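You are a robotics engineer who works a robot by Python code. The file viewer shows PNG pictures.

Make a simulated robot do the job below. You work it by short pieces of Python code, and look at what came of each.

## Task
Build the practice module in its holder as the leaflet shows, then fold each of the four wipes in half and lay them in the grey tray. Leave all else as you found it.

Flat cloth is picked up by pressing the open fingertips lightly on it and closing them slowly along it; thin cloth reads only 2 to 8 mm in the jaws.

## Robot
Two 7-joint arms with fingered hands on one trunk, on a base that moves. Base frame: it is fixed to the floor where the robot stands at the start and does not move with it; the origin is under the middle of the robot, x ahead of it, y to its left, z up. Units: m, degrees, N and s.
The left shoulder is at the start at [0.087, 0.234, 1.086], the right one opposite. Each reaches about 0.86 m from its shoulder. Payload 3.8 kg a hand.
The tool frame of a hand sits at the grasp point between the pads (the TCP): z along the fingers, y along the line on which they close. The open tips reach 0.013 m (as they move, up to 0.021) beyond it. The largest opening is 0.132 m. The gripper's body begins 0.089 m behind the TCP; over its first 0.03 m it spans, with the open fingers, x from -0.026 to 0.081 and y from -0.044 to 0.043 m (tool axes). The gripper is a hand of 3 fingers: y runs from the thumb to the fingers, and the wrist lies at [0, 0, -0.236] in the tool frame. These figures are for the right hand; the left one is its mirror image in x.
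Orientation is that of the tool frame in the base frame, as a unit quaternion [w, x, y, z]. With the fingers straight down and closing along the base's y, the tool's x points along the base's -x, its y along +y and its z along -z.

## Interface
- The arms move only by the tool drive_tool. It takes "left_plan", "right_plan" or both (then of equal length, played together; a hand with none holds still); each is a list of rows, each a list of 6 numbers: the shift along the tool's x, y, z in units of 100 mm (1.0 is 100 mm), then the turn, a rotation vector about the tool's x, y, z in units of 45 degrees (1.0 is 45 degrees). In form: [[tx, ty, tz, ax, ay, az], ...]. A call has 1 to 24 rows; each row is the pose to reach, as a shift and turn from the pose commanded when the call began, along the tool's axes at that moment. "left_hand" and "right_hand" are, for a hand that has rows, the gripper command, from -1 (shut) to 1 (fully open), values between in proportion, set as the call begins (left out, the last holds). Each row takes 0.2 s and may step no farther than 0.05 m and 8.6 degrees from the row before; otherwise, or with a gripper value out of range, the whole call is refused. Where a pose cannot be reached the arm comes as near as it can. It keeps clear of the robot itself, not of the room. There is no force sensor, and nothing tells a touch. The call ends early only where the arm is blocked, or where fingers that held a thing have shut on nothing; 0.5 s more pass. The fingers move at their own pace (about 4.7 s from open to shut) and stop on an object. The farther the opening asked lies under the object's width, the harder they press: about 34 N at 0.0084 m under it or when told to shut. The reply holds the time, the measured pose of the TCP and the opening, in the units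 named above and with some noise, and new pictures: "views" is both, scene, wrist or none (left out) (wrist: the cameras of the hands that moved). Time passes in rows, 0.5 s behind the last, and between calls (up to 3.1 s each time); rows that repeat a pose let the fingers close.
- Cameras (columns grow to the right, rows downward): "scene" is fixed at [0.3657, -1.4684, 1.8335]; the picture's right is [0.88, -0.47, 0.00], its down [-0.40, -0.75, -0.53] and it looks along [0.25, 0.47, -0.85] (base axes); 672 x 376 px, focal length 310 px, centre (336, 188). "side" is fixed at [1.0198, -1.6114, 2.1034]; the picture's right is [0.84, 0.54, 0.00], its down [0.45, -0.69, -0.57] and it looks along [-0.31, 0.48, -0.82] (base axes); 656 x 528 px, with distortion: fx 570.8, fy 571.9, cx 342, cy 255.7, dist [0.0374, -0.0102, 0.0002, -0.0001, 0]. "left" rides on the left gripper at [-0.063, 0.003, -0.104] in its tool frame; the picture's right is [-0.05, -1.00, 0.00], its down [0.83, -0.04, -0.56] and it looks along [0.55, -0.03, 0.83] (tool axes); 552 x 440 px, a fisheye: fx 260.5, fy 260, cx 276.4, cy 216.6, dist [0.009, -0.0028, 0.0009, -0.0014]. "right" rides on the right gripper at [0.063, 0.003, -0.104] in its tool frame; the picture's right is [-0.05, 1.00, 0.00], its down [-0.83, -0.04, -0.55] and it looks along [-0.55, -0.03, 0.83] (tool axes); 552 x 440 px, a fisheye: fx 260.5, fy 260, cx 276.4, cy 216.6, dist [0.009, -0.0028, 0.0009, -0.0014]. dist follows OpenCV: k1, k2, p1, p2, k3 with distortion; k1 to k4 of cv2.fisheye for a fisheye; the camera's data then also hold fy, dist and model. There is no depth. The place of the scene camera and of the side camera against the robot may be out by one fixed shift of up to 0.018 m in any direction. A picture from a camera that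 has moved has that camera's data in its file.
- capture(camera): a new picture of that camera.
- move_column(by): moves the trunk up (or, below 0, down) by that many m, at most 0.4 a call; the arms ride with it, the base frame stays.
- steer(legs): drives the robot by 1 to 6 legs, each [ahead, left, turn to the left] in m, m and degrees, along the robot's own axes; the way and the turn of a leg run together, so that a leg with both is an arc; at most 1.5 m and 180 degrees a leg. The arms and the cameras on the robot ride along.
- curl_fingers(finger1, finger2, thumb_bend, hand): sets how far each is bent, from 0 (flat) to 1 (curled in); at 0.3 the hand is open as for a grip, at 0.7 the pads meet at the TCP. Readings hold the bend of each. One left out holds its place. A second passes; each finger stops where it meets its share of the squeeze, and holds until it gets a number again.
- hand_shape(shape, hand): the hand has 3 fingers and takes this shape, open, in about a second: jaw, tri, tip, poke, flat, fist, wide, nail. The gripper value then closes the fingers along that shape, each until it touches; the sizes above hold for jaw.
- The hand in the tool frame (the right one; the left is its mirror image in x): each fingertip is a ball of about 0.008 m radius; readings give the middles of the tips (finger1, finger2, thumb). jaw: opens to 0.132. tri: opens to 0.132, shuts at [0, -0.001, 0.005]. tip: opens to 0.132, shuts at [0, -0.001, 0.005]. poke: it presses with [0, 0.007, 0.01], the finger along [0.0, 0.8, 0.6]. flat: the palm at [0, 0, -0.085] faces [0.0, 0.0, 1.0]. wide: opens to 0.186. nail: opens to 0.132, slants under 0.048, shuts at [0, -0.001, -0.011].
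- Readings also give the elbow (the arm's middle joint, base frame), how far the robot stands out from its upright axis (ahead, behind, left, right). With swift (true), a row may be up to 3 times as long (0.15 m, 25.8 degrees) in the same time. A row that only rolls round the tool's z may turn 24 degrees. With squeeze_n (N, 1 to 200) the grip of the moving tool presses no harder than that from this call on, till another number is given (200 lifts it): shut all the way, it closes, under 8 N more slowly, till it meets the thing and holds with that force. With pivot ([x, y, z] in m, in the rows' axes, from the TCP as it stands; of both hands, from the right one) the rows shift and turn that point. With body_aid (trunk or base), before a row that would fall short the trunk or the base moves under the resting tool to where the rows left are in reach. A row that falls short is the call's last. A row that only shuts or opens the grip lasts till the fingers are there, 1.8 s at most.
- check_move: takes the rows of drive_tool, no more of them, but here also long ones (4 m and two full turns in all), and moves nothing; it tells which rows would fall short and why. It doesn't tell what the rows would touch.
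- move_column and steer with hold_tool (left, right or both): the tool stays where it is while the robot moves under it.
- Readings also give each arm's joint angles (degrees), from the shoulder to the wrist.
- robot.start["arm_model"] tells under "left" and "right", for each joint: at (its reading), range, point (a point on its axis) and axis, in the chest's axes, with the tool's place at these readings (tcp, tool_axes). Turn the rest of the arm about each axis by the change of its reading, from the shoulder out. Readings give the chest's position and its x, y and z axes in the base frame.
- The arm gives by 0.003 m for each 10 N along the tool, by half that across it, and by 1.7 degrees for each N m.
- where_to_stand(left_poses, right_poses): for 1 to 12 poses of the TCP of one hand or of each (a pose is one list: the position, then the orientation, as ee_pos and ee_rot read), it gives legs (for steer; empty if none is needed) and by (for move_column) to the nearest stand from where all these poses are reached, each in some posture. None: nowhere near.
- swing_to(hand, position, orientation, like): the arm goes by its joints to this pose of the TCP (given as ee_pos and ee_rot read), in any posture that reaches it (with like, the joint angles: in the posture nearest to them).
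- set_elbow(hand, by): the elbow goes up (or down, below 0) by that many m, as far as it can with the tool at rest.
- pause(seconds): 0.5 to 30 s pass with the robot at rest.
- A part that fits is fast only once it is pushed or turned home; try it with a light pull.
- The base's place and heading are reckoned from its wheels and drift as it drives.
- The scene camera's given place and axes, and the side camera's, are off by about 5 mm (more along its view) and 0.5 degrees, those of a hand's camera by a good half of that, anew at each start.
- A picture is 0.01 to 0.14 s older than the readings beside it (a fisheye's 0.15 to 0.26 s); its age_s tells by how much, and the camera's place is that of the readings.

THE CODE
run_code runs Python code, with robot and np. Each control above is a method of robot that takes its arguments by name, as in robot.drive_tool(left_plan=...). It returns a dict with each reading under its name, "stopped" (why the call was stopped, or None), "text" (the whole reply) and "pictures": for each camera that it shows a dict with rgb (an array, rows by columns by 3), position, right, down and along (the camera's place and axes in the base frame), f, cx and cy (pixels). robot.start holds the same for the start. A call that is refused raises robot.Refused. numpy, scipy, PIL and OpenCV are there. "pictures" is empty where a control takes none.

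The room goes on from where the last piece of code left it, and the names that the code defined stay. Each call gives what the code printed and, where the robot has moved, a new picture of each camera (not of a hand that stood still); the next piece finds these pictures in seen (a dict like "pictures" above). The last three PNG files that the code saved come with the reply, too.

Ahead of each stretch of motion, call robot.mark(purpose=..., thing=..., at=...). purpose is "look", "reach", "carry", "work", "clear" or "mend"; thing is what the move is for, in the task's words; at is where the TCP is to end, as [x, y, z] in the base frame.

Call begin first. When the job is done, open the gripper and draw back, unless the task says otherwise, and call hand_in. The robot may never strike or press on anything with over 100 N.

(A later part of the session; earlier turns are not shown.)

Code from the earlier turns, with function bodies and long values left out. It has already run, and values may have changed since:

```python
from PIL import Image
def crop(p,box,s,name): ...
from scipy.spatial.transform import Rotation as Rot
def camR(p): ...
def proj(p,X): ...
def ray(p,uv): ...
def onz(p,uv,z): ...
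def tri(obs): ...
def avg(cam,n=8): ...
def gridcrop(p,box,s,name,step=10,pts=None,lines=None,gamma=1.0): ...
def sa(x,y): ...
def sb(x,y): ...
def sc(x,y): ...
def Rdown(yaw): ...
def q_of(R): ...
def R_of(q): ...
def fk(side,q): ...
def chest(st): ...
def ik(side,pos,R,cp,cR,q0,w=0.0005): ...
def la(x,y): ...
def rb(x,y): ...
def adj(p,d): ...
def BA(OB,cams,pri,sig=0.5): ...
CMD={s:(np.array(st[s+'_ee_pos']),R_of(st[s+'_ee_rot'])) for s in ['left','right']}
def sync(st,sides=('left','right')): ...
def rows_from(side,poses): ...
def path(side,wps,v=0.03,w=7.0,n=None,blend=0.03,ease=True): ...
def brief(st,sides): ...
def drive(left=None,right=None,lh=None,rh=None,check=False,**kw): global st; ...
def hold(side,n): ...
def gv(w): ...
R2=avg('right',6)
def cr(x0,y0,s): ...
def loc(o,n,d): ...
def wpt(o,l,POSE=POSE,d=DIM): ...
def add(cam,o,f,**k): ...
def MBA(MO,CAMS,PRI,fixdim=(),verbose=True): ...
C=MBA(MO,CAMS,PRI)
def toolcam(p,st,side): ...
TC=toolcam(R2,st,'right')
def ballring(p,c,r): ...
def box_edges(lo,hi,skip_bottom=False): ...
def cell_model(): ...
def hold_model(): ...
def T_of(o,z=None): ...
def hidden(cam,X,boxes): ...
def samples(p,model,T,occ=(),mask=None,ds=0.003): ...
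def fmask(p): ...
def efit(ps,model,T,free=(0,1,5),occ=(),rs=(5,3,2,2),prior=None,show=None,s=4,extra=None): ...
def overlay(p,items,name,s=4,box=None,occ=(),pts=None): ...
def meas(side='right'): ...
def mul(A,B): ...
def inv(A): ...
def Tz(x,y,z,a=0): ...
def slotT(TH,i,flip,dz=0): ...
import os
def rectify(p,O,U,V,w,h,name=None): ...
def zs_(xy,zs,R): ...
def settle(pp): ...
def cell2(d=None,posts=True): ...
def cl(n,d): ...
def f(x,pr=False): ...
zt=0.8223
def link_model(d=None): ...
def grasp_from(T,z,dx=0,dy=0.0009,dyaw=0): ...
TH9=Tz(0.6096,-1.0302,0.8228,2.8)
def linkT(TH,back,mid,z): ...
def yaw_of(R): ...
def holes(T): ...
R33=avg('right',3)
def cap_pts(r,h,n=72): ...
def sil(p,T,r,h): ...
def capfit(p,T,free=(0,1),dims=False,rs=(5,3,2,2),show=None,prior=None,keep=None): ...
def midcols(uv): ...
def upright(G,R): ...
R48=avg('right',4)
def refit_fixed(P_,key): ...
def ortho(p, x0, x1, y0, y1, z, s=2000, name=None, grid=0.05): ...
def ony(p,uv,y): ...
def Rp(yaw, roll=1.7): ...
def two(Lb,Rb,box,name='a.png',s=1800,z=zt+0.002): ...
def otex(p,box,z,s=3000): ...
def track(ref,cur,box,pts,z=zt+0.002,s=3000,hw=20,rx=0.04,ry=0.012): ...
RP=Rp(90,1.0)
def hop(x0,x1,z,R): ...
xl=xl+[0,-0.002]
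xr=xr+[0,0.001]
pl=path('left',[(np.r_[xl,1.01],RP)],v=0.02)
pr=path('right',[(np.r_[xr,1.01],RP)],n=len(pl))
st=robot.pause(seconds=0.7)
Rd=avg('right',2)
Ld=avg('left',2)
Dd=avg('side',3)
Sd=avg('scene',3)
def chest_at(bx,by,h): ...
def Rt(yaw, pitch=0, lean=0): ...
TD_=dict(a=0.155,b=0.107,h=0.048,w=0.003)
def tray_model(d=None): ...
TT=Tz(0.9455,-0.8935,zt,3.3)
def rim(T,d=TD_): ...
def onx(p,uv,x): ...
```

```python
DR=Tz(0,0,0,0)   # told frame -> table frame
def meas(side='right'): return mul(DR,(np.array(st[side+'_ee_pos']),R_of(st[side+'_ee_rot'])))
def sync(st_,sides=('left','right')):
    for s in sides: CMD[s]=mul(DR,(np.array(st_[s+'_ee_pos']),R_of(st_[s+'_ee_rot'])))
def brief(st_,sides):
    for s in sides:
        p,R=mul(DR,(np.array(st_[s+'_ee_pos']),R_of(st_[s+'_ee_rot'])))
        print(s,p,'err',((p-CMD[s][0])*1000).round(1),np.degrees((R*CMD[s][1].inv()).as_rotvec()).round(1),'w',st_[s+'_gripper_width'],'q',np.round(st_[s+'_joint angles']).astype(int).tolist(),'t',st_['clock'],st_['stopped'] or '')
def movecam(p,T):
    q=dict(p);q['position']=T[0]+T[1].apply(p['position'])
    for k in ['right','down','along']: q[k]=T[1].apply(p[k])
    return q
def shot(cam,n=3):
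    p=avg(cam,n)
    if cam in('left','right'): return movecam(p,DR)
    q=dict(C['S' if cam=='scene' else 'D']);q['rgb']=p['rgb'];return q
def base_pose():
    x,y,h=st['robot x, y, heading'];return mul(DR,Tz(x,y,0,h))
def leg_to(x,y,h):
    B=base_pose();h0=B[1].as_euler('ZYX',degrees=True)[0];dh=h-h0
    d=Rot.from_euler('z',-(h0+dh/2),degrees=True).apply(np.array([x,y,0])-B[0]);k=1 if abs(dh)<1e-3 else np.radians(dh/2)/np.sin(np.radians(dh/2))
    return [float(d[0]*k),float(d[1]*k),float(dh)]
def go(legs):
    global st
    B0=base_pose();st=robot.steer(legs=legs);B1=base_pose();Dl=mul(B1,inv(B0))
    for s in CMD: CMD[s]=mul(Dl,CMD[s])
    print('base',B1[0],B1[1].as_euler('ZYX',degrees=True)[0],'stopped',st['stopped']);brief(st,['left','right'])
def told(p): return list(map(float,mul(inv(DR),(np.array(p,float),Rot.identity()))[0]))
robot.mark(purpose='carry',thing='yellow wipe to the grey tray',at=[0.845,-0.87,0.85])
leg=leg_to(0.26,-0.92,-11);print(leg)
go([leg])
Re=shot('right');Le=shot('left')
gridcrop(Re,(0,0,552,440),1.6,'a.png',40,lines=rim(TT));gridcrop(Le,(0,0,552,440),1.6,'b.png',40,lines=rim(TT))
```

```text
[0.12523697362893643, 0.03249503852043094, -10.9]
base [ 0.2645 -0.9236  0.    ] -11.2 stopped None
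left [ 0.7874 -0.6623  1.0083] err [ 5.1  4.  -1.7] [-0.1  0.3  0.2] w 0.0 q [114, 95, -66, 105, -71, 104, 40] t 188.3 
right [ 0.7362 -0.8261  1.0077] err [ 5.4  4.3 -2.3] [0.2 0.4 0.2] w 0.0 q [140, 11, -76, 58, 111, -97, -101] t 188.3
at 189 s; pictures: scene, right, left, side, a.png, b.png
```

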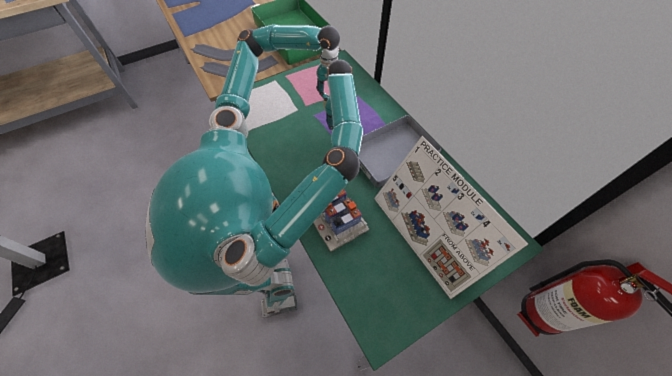

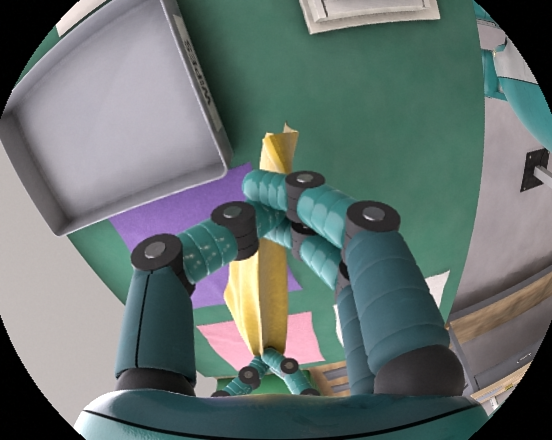

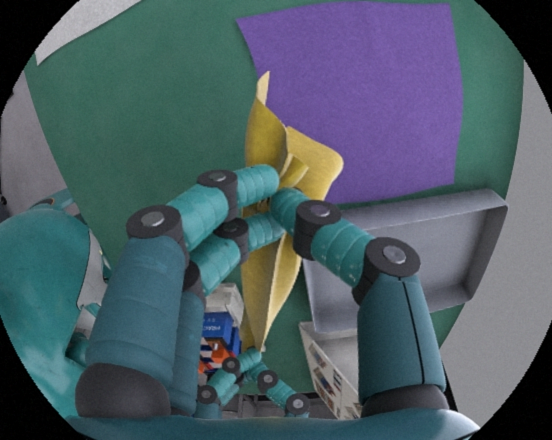

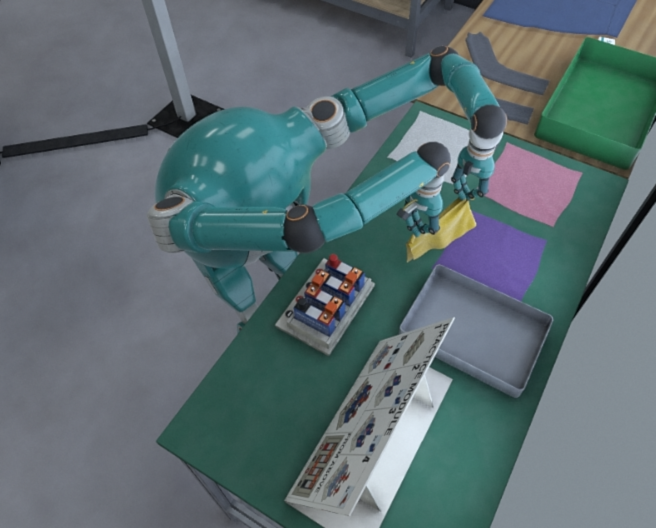

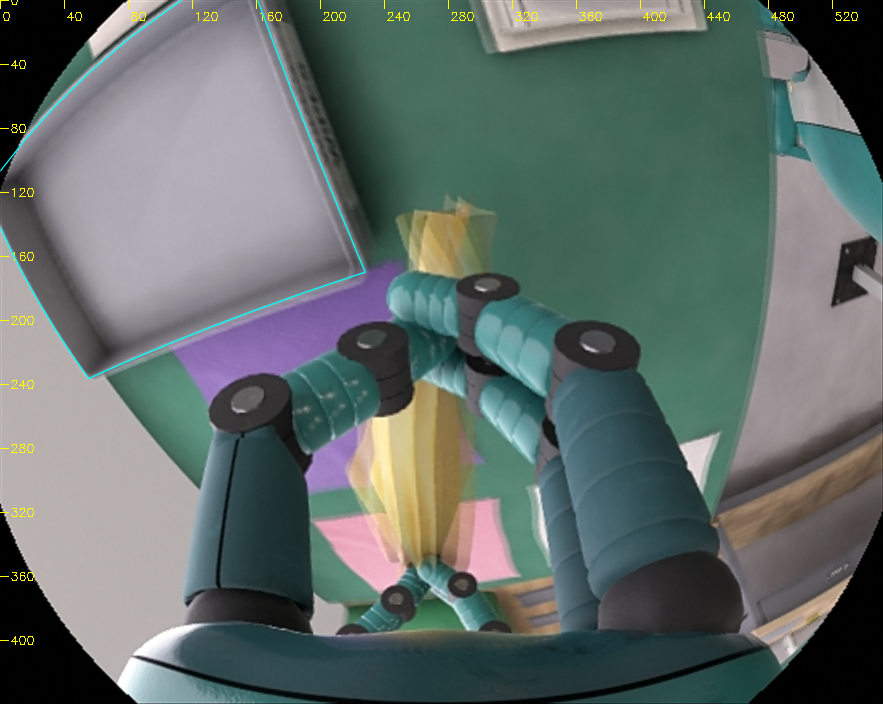

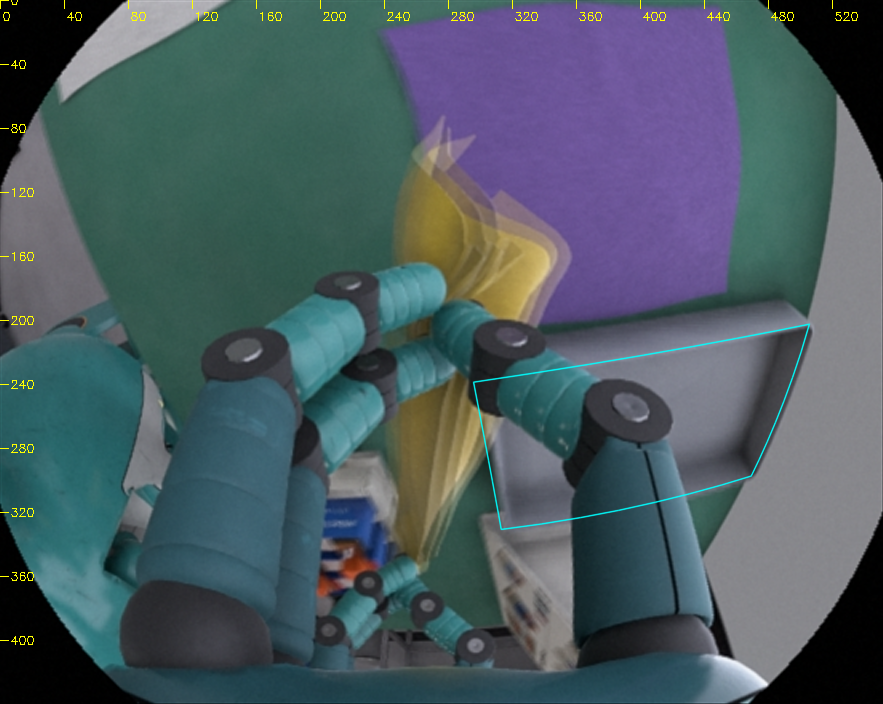

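```python
st=robot.pause(seconds=0.5);brief(st,['left','right']);print(st['robot x, y, heading'],st['chest position'])
Re=shot('right');Le=shot('left')
TD_.update(a=0.156,b=0.108)
Tr=efit(Re,tray_model(),TT,rs=(7,5,3,2),show='a.png',s=3)
Tl=efit(Le,tray_model(),TT,rs=(7,5,3,2))
Th=efit(Re,hold_model(),TH9,rs=(7,5,3,2),prior=(0.005,0.5))
for p in (R2,R33,R48): efit(p,tray_model(),TT,rs=(4,3,2),prior=(0.005,1))
```

```text
left [ 0.7825 -0.6616  1.0106] err [0.2 4.7 0.6] [-0.1 -0.   0.2] w 0.0 q [114, 95, -66, 105, -71, 103, 40] t 192.7 
right [ 0.7312 -0.8251  1.01  ] err [ 0.4  5.3 -0. ] [-0.   0.1  0.2] w 0.0 q [140, 11, -76, 58, 111, -97, -101] t 192.7 
[0.2645, -0.9236, -11.2] [0.3048, -0.9288, 1.0769]
fit [ 0.948  -0.891   0.8223] ypr [2.86 0.   0.  ] d mm [2.5 2.5 0. ] n 192 med px 0.1
fit [ 0.9506 -0.8974  0.8223] ypr [3.15 0.   0.  ] d mm [ 5.1 -3.9  0. ] n 205 med px 0.28
fit [ 0.6132 -1.0282  0.8228] ypr [2.87 0.   0.  ] d mm [3.6 2.  0. ] n 120 med px 0.21
fit [ 0.9452 -0.8953  0.8223] ypr [3.2 0.  0. ] d mm [-0.3 -1.8  0. ] n 211 med px 0.29
fit [ 0.9462 -0.8926  0.8223] ypr [2.77 0.   0.  ] d mm [0.7 0.9 0. ] n 161 med px 0.12
fit [ 0.9453 -0.893   0.8223] ypr [3.16 0.   0.  ] d mm [-0.2  0.5  0. ] n 139 med px 0.18
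at 193 s; pictures: scene, side, a.png
```

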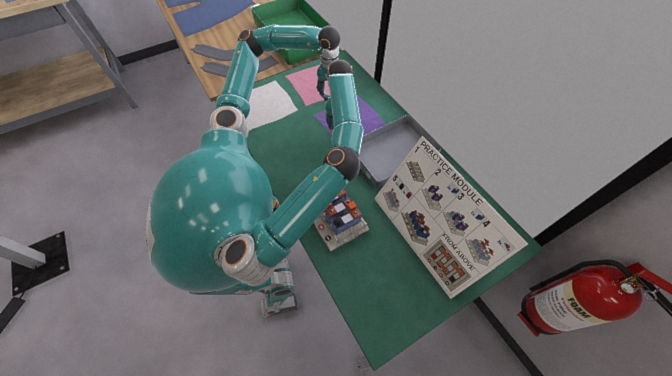

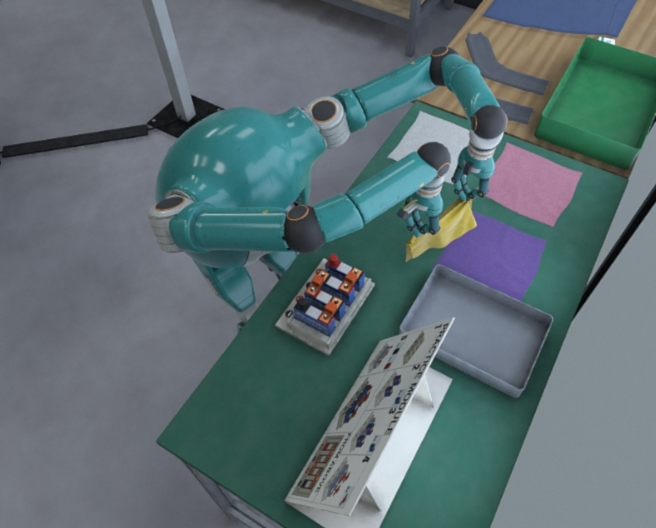

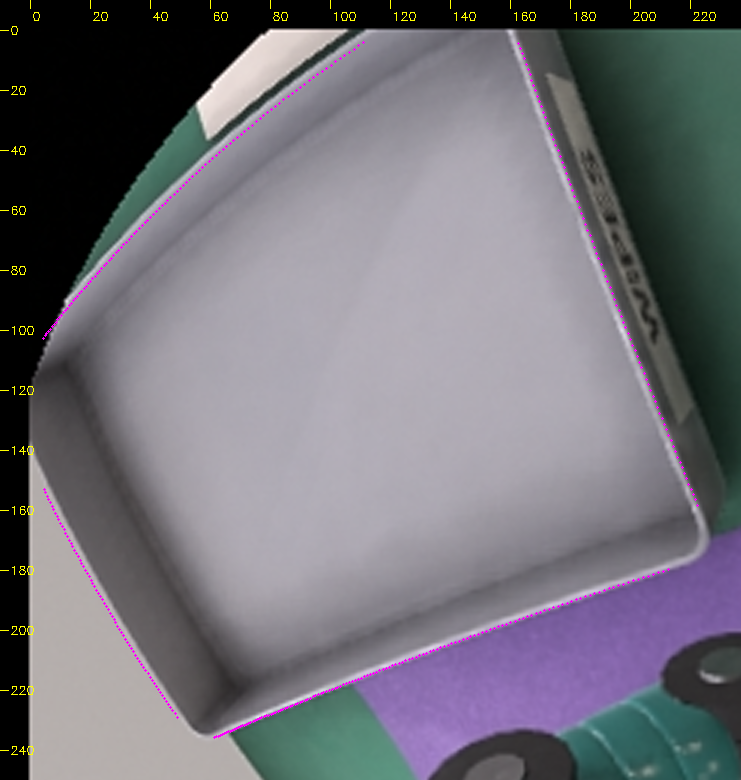

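```python
DR=Tz(-0.003,-0.002,0,0);sync(st)
TT=Tz(0.9425,-0.8945,zt,3.0);TD_.update(a=0.1525,b=0.109);zf=zt+0.004
def pair_state():
    (pl_,Rl),(pr_,Rr_)=CMD['left'],CMD['right'];c=(pl_+pr_)/2;d=pl_-pr_
    def ang(R):
        y,p,r=(R*Rdown(0).inv()).as_euler('ZYX',degrees=True);return [y,-p,-r]
    return np.r_[c,np.degrees(np.arctan2(d[1],d[0])),np.hypot(d[0],d[1]),d[2],ang(Rl),ang(Rr_)]
def pair_pose(s):
    d=np.array([np.cos(np.radians(s[3]))*s[4],np.sin(np.radians(s[3]))*s[4],s[5]])/2
    return (s[:3]+d,Rt(*s[6:9])),(s[:3]-d,Rt(*s[9:12]))
def pair_path(states,v=0.03,w=6.5,blend=0.7,ease=True):
    S=np.array([pair_state()]+list(states));c=[]
    for a,b in zip(S[:-1],S[1:]):
        A,B=pair_pose(a),pair_pose(b)
        c.append(max(max(np.linalg.norm(A[i][0]-B[i][0])/v,np.degrees((A[i][1].inv()*B[i][1]).magnitude())/w) for i in(0,1)))
    s=np.r_[0,np.cumsum(np.maximum(c,1e-6))];T=s[-1];n=max(1,int(np.ceil(T+(1.5 if ease else 0))));u=np.arange(1,n+1)/n
    if ease and n>2:
        a=min(0.3,1.5/n);vm=1/(1-a);u=np.where(u<a,vm*u*u/(2*a),np.where(u>1-a,1-vm*(1-u)**2/(2*a),vm*(u-a/2)))
    out=[]
    for t in u*T:
        h=min(blend,t,T-t);tt=np.linspace(t-h,t+h,9);out.append(pair_pose(np.array([np.interp(tt,s,S[:,k]).mean() for k in range(12)])))
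    return dict(left=[o[0] for o in out],right=[o[1] for o in out])
def tray_state(v,h,lean,sp,u=-0.012,dz=0,pitch=(15,13)):
    p=TT[0]+TT[1].apply([u,v,0]);return np.r_[p[:2],zf+h,3.0,sp,dz,3.0,pitch[0],lean,3.0,pitch[1],lean]
s0=pair_state();print(s0);sp=s0[4]
s1=tray_state(-0.06,0.20,18,sp);mid=s0+(s1-s0)*0.3;mid[2]=zf+0.21
PP=pair_path([mid,s1,tray_state(-0.065,0.165,18,sp)],v=0.028)
print(len(PP['left']));drive(**PP,check=True)
full=pair_path([mid,s1,tray_state(-0.065,0.11,18,sp),tray_state(0.045,0.02,0,sp)],v=0.04,w=8)
print(len(full['left']));drive(**full,check=True)
```

```text
[ 0.7538 -0.7453  1.0103 72.5802  0.1714  0.0006 79.1278 -0.0921 -0.9678
 79.1272 -0.0191 -1.0562]
17
every row is in reach
left fingertips at the last pose, as now bent (base frame): [[1.036, -0.948, 0.986], [1.012, -0.954, 0.984], [1.023, -0.961, 0.989]]
right fingertips at the last pose, as now bent (base frame): [[0.84, -0.97, 0.99], [0.864, -0.966, 0.991], [0.851, -0.966, 0.993]]
18
every row is in reach
left fingertips at the last pose, as now bent (base frame): [[1.029, -0.836, 0.843], [1.006, -0.842, 0.839], [1.018, -0.85, 0.842]]
right fingertips at the last pose, as now bent (base frame): [[0.835, -0.86, 0.843], [0.859, -0.855, 0.845], [0.846, -0.857, 0.847]]
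at 197 s; pictures: scene, side
```

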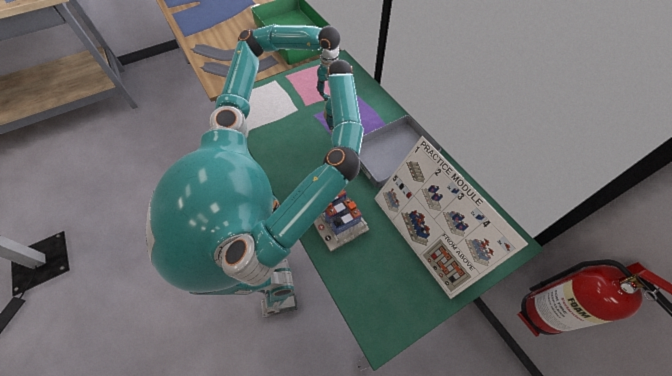

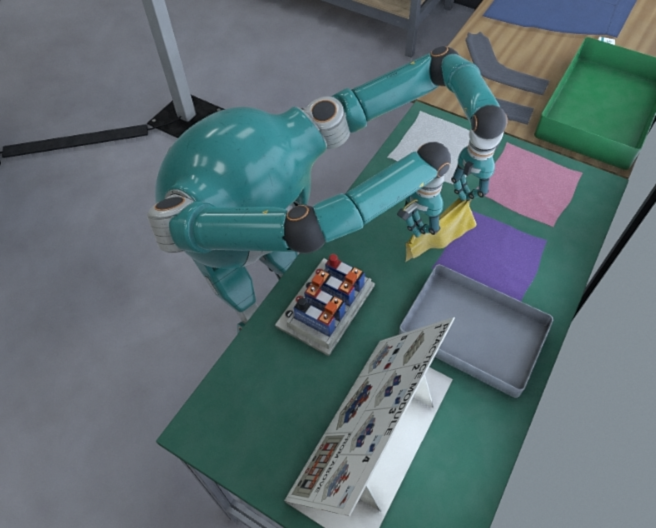

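```python
drive(**PP)
st=robot.pause(seconds=0.8)
Rf=shot('right',1);Lf=shot('left',1);Df=shot('side',1);Sf=shot('scene',1)
gridcrop(Df,(390,215,570,400),5,'a.png',20);gridcrop(Sf,(335,85,450,200),7,'b.png',10)
```

```text
left [ 1.0193 -0.9555  0.9909] err [-0.2  0.1 -0.4] [ 0.1  0.1 -0. ] w 0.0 q [120, 39, -63, 39, -92, 82, -51] t 203.7 
right [ 0.8485 -0.9649  0.9908] err [ 0.1 -0.4 -0.5] [0.2 0.1 0.1] w 0.0 q [141, 17, -92, 56, 98, -94, -37] t 203.7
at 205 s; pictures: scene, right, left, side, a.png, b.png
```

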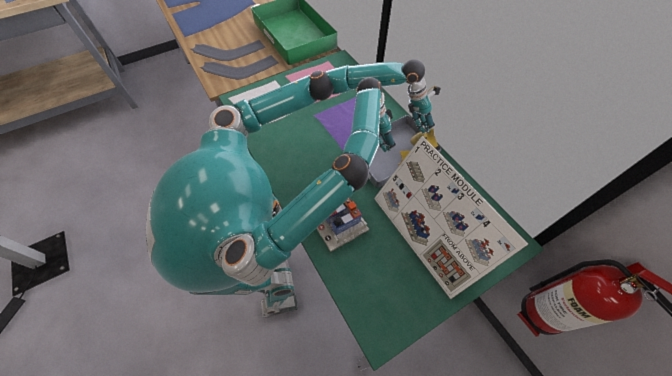

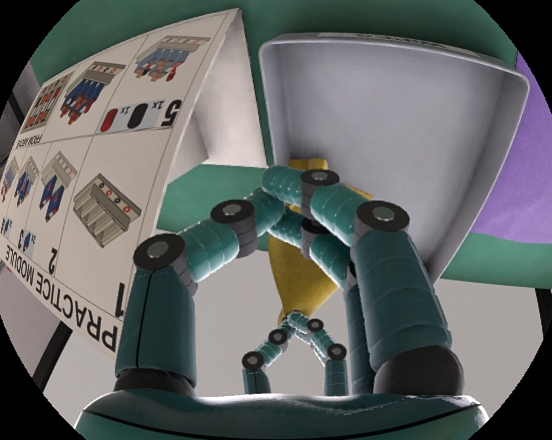

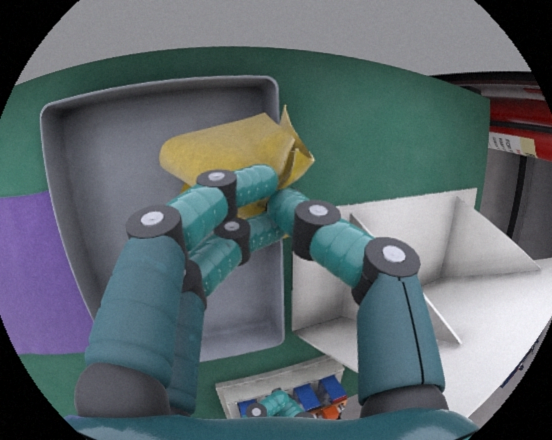

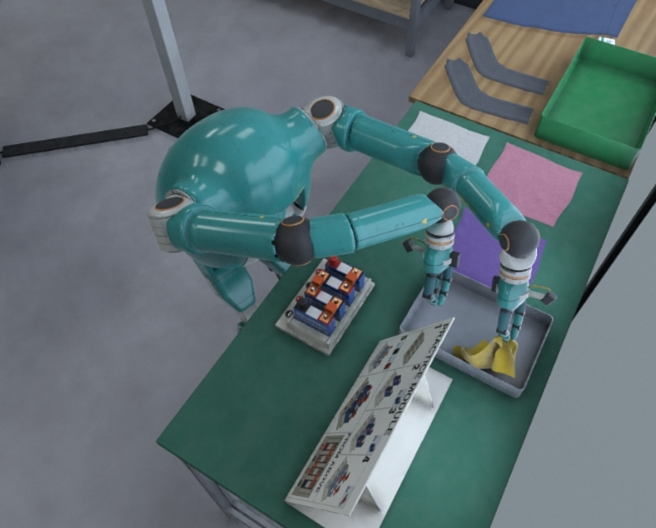

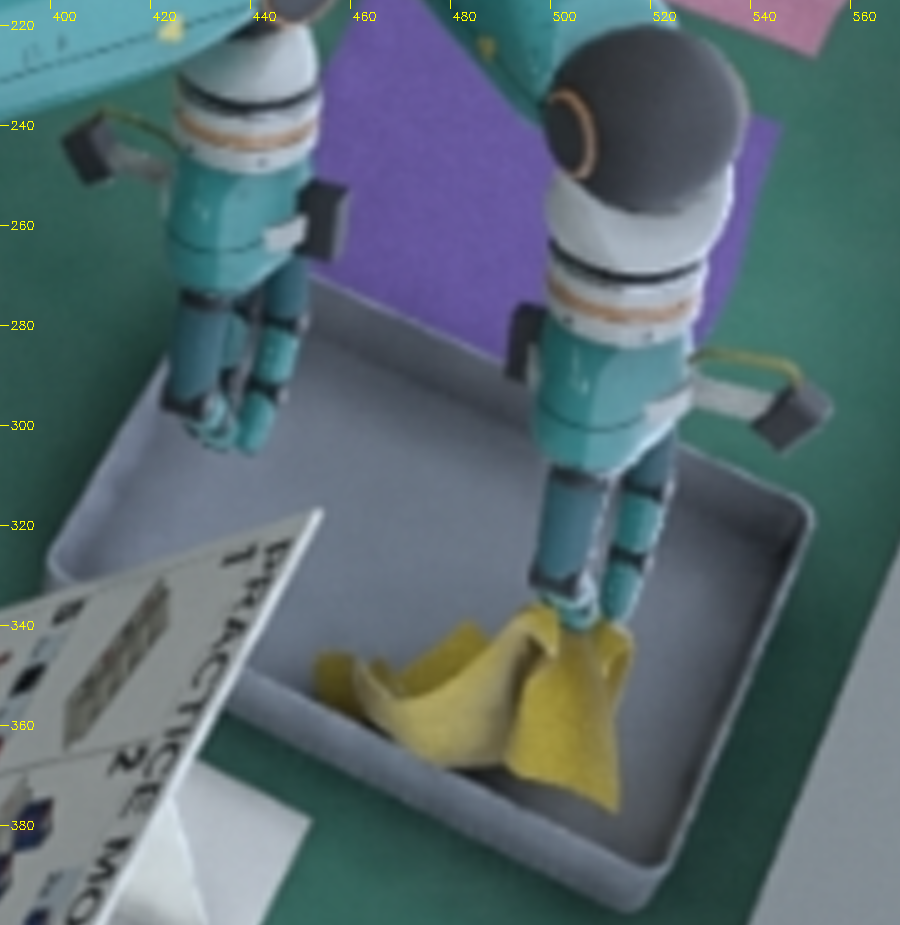

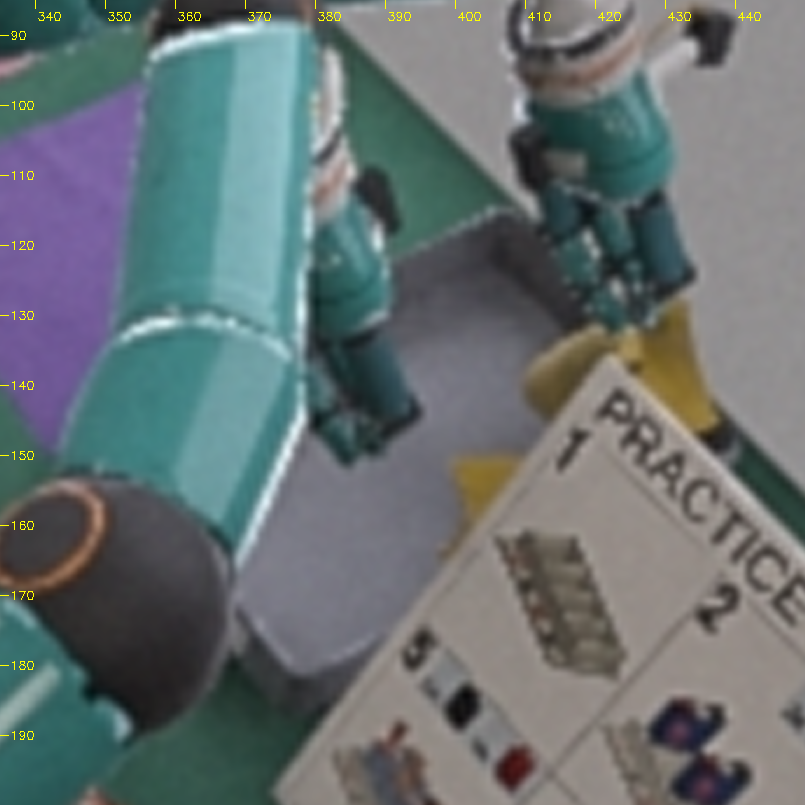

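```python
print(st['left_fingertips'],st['right_fingertips'])
pl=path('left',[((1.0,-0.93,1.10),Rt(8,22,14)),((0.88,-0.86,1.15),Rt(35,20,8)),((0.67,-0.835,1.13),Rt(85,5,15))],v=0.028,blend=0.03)
pr=path('right',[((0.76,-0.985,1.02),Rt(3,8,8)),((0.62,-1.03,1.02),Rt(20,0,0))],n=10);pr=pr+[pr[-1]]*(len(pl)-10)
print(len(pl));drive(left=pl,right=pr,check=True)
pl2=path('left',[((1.0,-0.93,1.10),Rt(8,22,14)),((0.88,-0.86,1.15),Rt(35,20,8)),((0.67,-0.835,1.13),Rt(85,5,15)),((0.665,-0.58,0.85),Rt(90,0,0))],v=0.045,w=8,blend=0.03)
pr2=pr[:10]+[pr[-1]]*(len(pl2)-10)
print(len(pl2));drive(left=pl2,right=pr2,check=True)
```

```text
[[-0.0118, 0.0065, 0.0055], [0.0116, 0.0015, 0.0044], [0.0008, -0.0048, 0.0044]] [[0.0117, -0.0002, 0.004], [-0.0114, 0.0007, 0.0045], [0.0, -0.0031, 0.001]]
19
every row is in reach
left fingertips at the last pose, as now bent (base frame): [[0.669, -0.82, 1.124], [0.672, -0.845, 1.125], [0.679, -0.833, 1.127]]
right fingertips at the last pose, as now bent (base frame): [[0.611, -1.03, 1.016], [0.634, -1.023, 1.016], [0.625, -1.033, 1.019]]
23
every row is in reach
left fingertips at the last pose, as now bent (base frame): [[0.661, -0.566, 0.844], [0.667, -0.59, 0.846], [0.673, -0.578, 0.846]]
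right fingertips at the last pose, as now bent (base frame): [[0.611, -1.03, 1.016], [0.634, -1.023, 1.016], [0.625, -1.033, 1.019]]
at 208 s; pictures: scene, side
```

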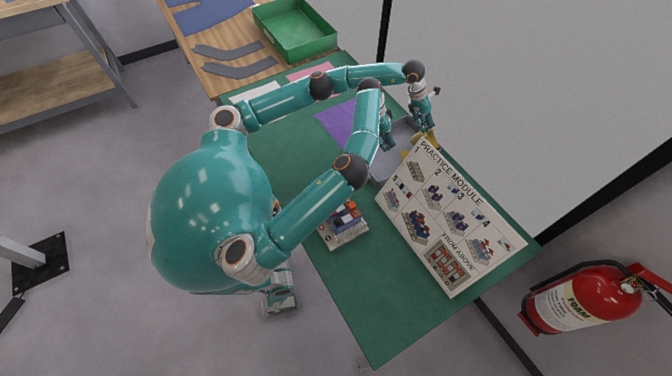

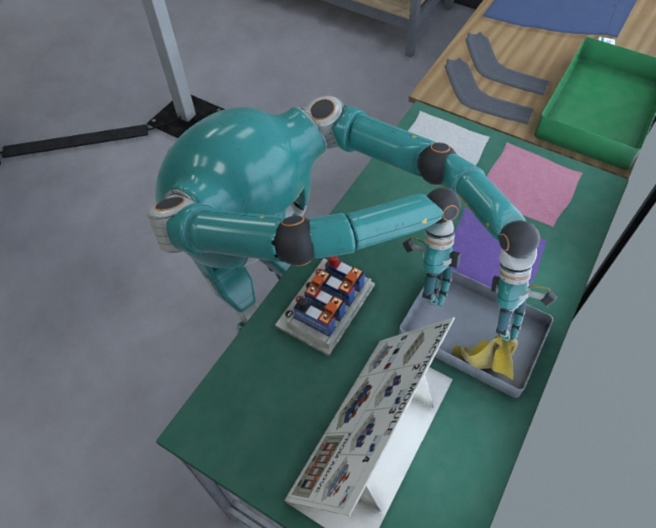

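```python
robot.mark(purpose='mend',thing='yellow wipe, spread it for a new grip',at=told([0.665,-0.58,0.85]))
drive(left=pl,right=pr,rh=gv(0.036),squeeze_n=18)
st=robot.pause(seconds=0.8);print(st['left_fingertips'])
Df=shot('side',1)
gridcrop(Df,(340,120,480,300),5,'a.png',20)
```

```text
left [ 0.6698 -0.8349  1.1298] err [-0.2  0.1 -0.2] [0.2 0.2 0.1] w 0.0 q [153, 74, -76, 119, -60, 106, 85] t 212.8 
right [ 0.6206 -1.0307  1.0194] err [ 0.6 -0.7 -0.6] [ 0.1  0.  -0.1] w 0.0363 q [140, 55, -78, 115, 120, -90, -30] t 212.8 
[[-0.0118, 0.0078, 0.0056], [0.012, 0.0017, 0.0047], [0.0008, -0.0048, 0.0044]]
at 214 s; pictures: scene, right, left, side, a.png
```

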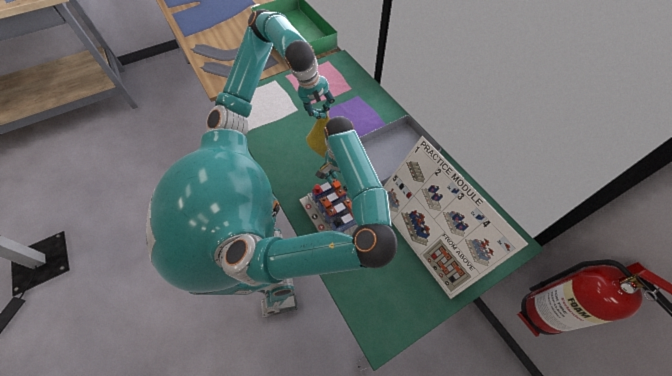

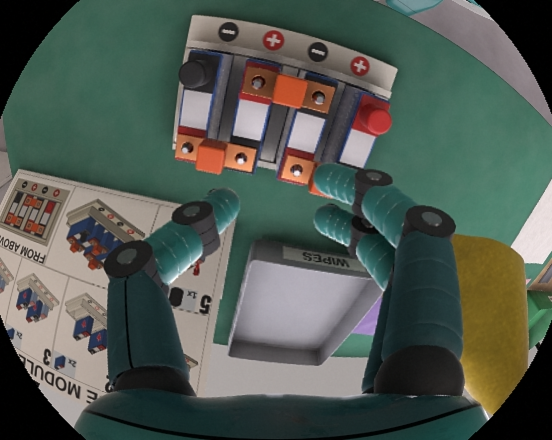

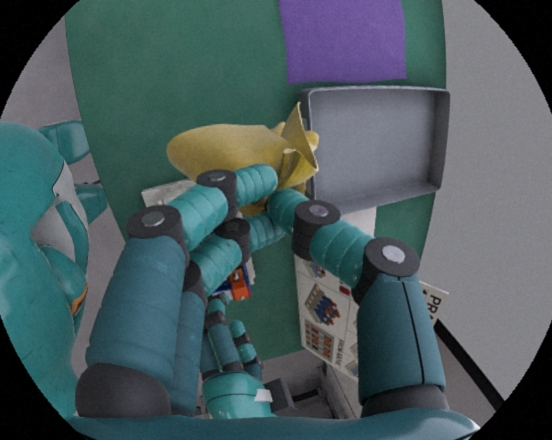

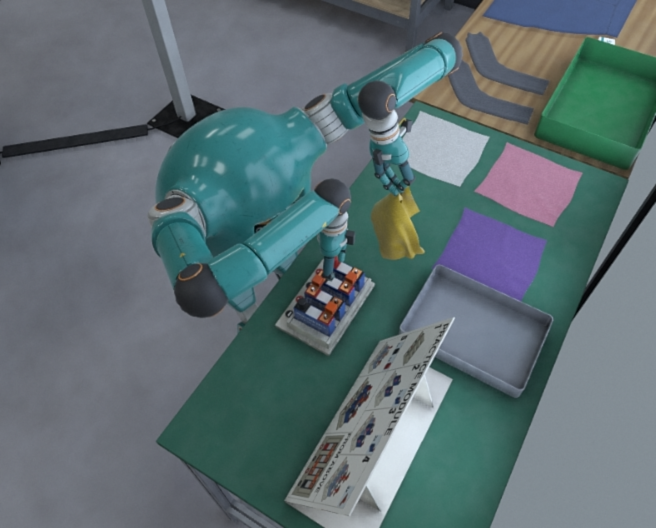

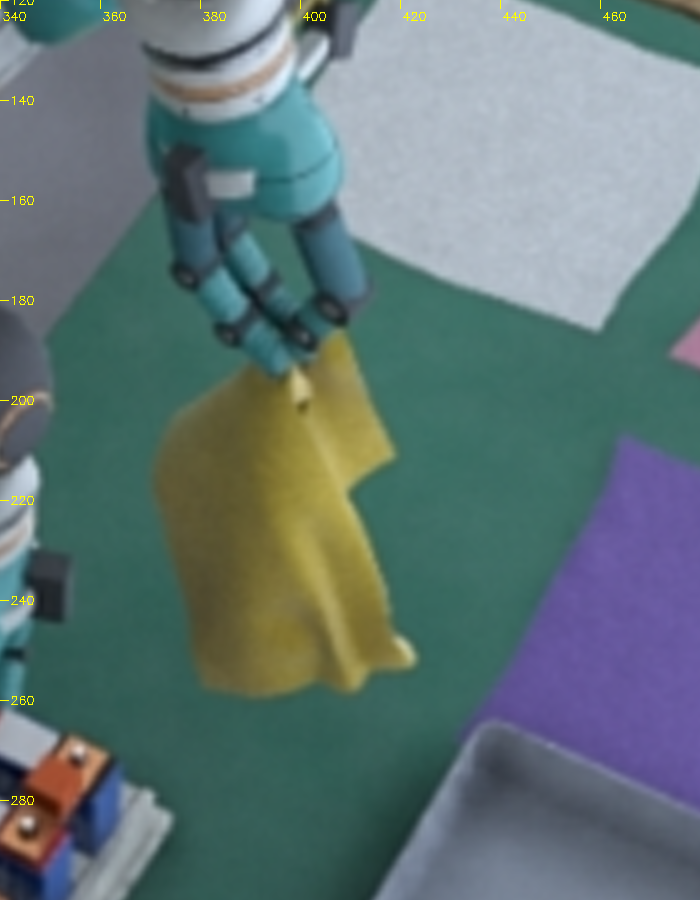

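```python
pl=path('left',[((0.668,-0.825,1.075),Rt(88,3,10)),((0.662,-0.70,0.935),Rt(90,0,3)),((0.66,-0.585,0.852),Rt(90,0,0))],v=0.022,blend=0.02)
drive(left=pl)
st=robot.pause(seconds=0.5);print(st['left_fingertips'])
Dg=shot('side',2);Lg=shot('left',2);Rg=shot('right',2)
a=ortho(Dg,0.48,0.8,-0.9,-0.52,zt+0.003,1500);b=ortho(Lg,0.48,0.8,-0.9,-0.52,zt+0.003,1500)
Image.fromarray(np.hstack([a,b])).save('a.png')
```

```text
left [ 0.6596 -0.584   0.8524] err [-0.4  1.   0.4] [ 0.3 -0.   0. ] w 0.0 q [116, 123, -100, 135, -84, 74, 46] t 221.4 
[[-0.012, 0.0075, 0.0065], [0.0112, 0.002, 0.0045], [0.0008, -0.0048, 0.0044]]
at 222 s; pictures: scene, left, side, a.png
```

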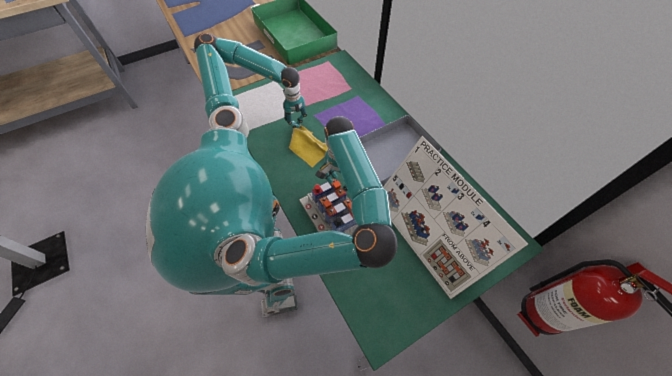

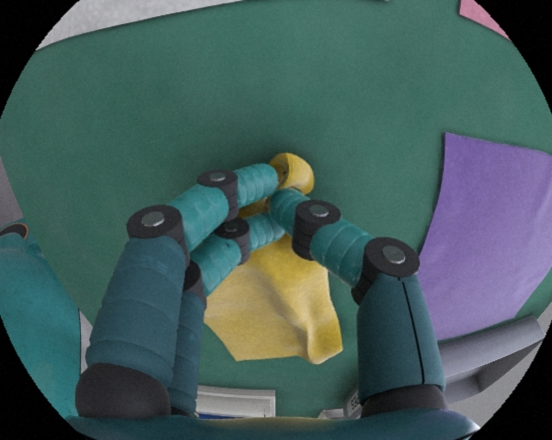

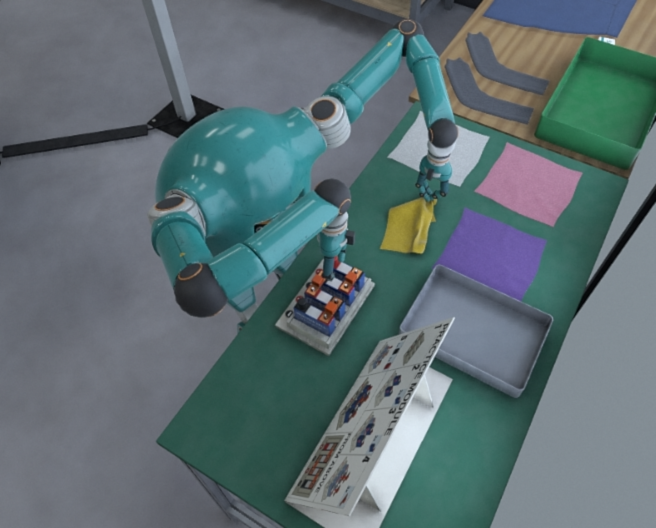

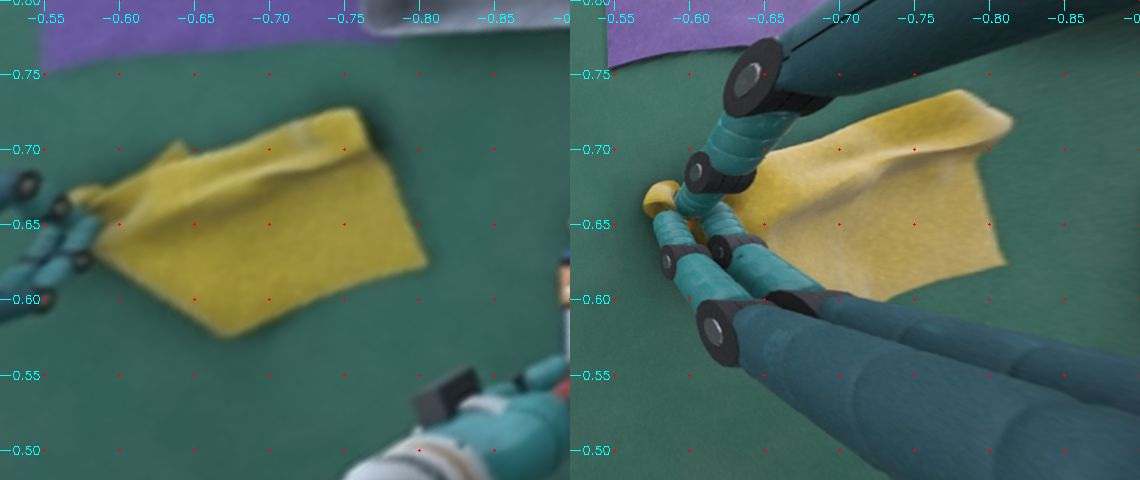

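```python
pr=path('right',[((0.66,-0.88,0.985),Rdown(70)),((0.70,-0.775,0.905),Rdown(104))],v=0.028,blend=0.03)
drive(right=settle(pr),rh=gv(0.05))
st=robot.pause(seconds=0.5)
Rg=shot('right',3);Sg=shot('scene',2)
gridcrop(Rg,(190,90,420,330),4.5,'a.png',20)
gridcrop(Dg,(370,185,450,265),11,'b.png',10);gridcrop(Lg,(195,230,355,375),6,'c.png',10)
```

```text
right [ 0.6999 -0.7748  0.9049] err [-0.1  0.2 -0.1] [-0.   0.3  0.1] w 0.05 q [132, 2, -78, 62, 102, -89, -118] t 229.0
at 230 s; pictures: scene, right, side, a.png, b.png, c.png
```

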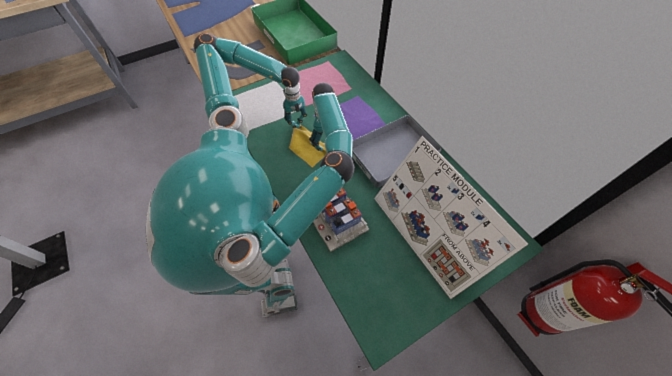

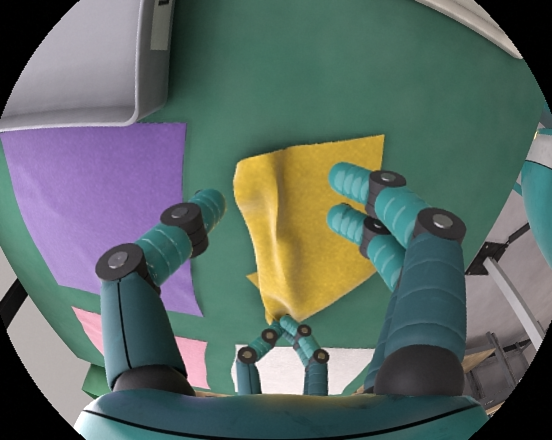

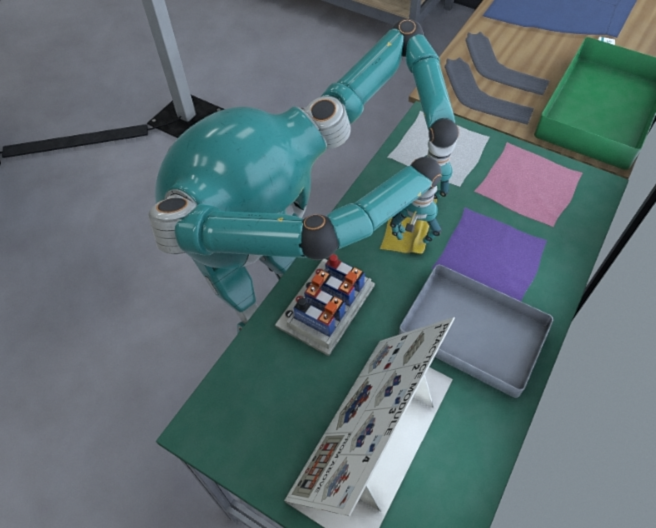

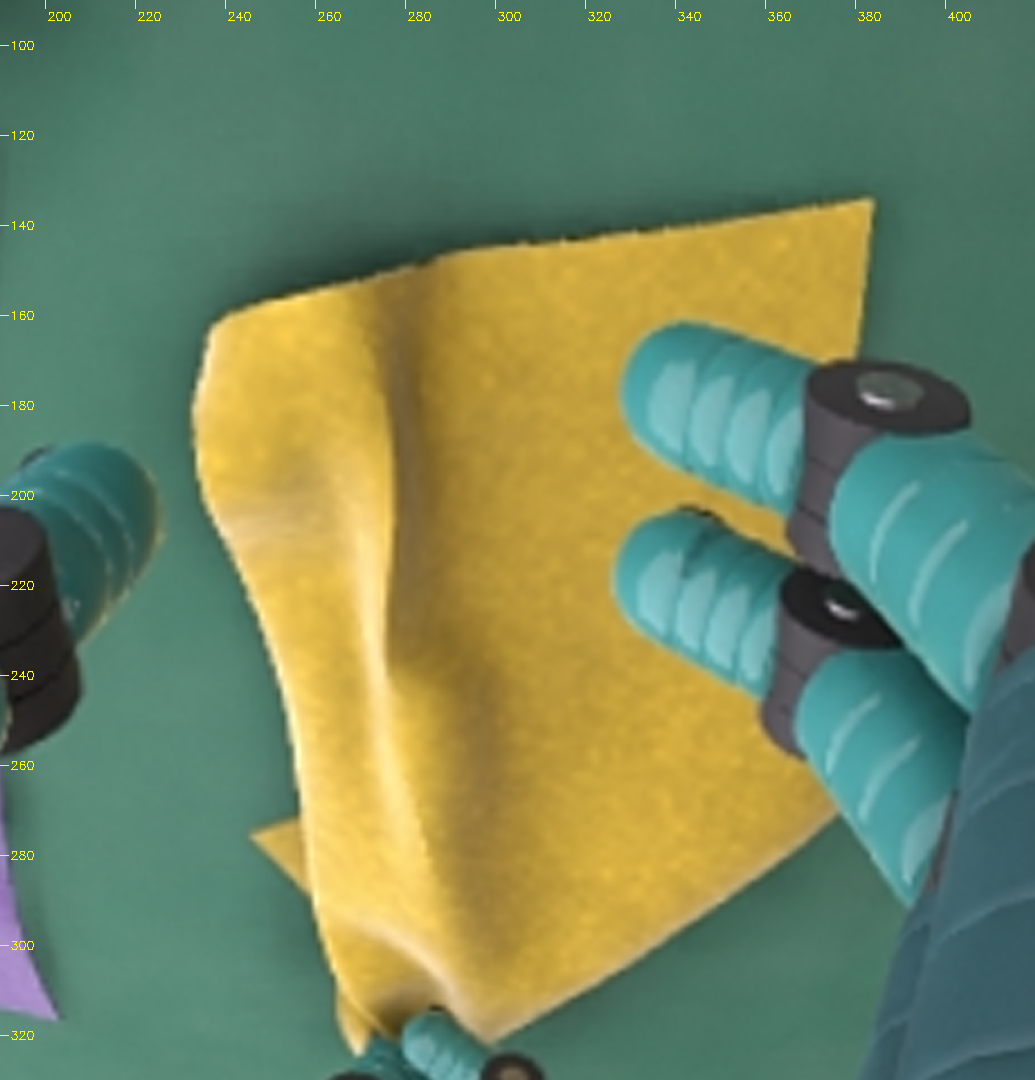

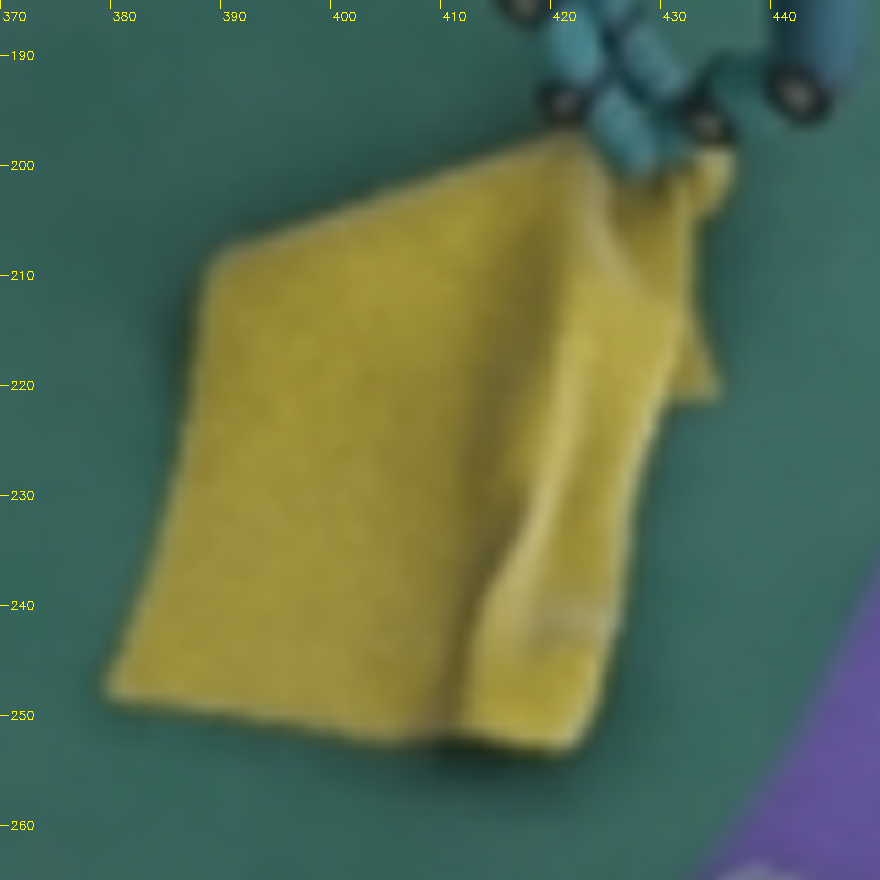

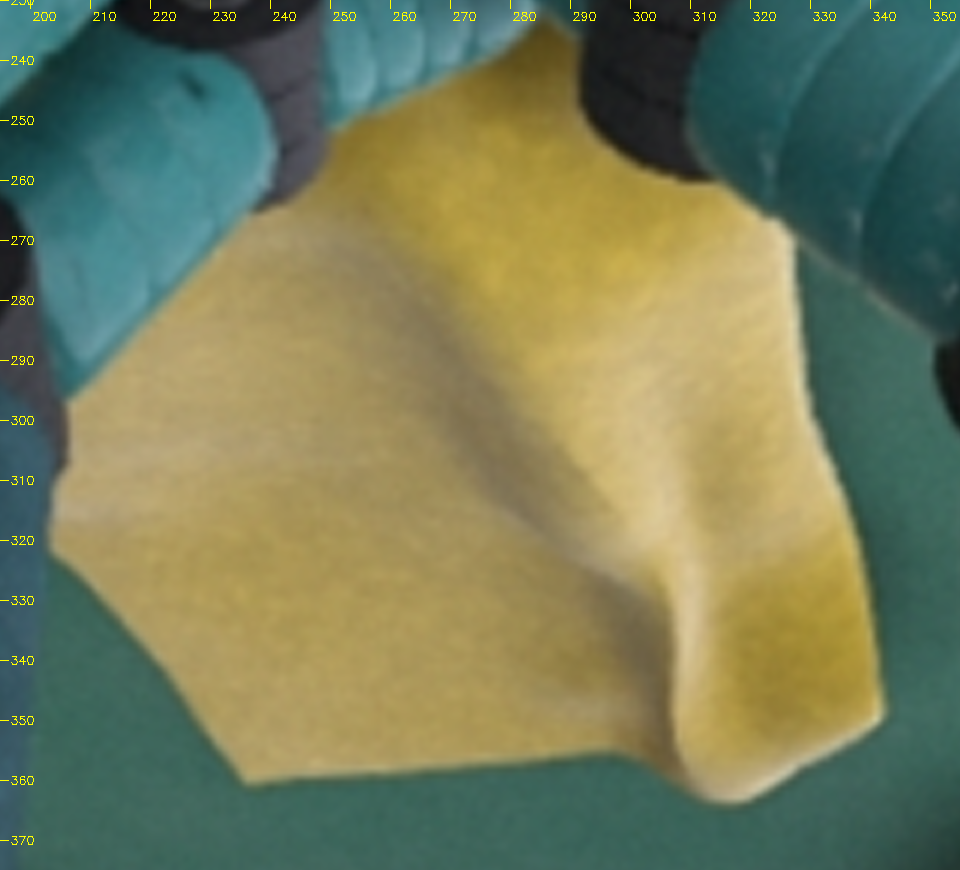

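```python
piv=np.array([0.66,-0.585]);v0=np.array([0.646,-0.783])-piv
def arc(a,z): return (np.r_[piv+Rot.from_euler('z',-a,degrees=True).apply(np.r_[v0,0])[:2],z],Rp(104-a,1.5))
arcs=[arc(a,0.8352) for a in (1,4,8,13,18,23,27,31,33,34)]
down=path('right',[arc(0,0.86),arc(0,0.8352)],v=0.02,blend=0.01)
drive(right=down+arcs,check=True)
drive(right=down+[down[-1]],rh=gv(0.02))
e=meas()[0][2]-CMD['right'][0][2]
if e<0.0035:
    drive(right=arcs)
st=robot.pause(seconds=0.5)
Rg=shot('right',2);Lg=shot('left',2);Dg=shot('side',2)
a=ortho(Rg,0.46,0.8,-0.88,-0.52,zt+0.003,1500);b=ortho(Lg,0.46,0.8,-0.88,-0.52,zt+0.003,1500)
Image.fromarray(np.hstack([b,a])).save('a.png')
```

```text
every row is in reach
right fingertips at the last pose, as now bent (base frame): [[0.506, -0.739, 0.831], [0.514, -0.717, 0.831], [0.573, -0.751, 0.83]]
right [ 0.6461 -0.7828  0.8377] err [0.1 0.2 2.5] [ 0.1 -0.1 -0. ] w 0.0208 q [127, 4, -83, 77, 98, -82, -106] t 235.1 
right [ 0.5393 -0.7416  0.8364] err [ 1.6 -0.3  1.2] [ 0.1 -0.1  0. ] w 0.0176 q [132, -2, -82, 88, 100, -78, -55] t 237.6
at 239 s; pictures: scene, right, side, a.png
```

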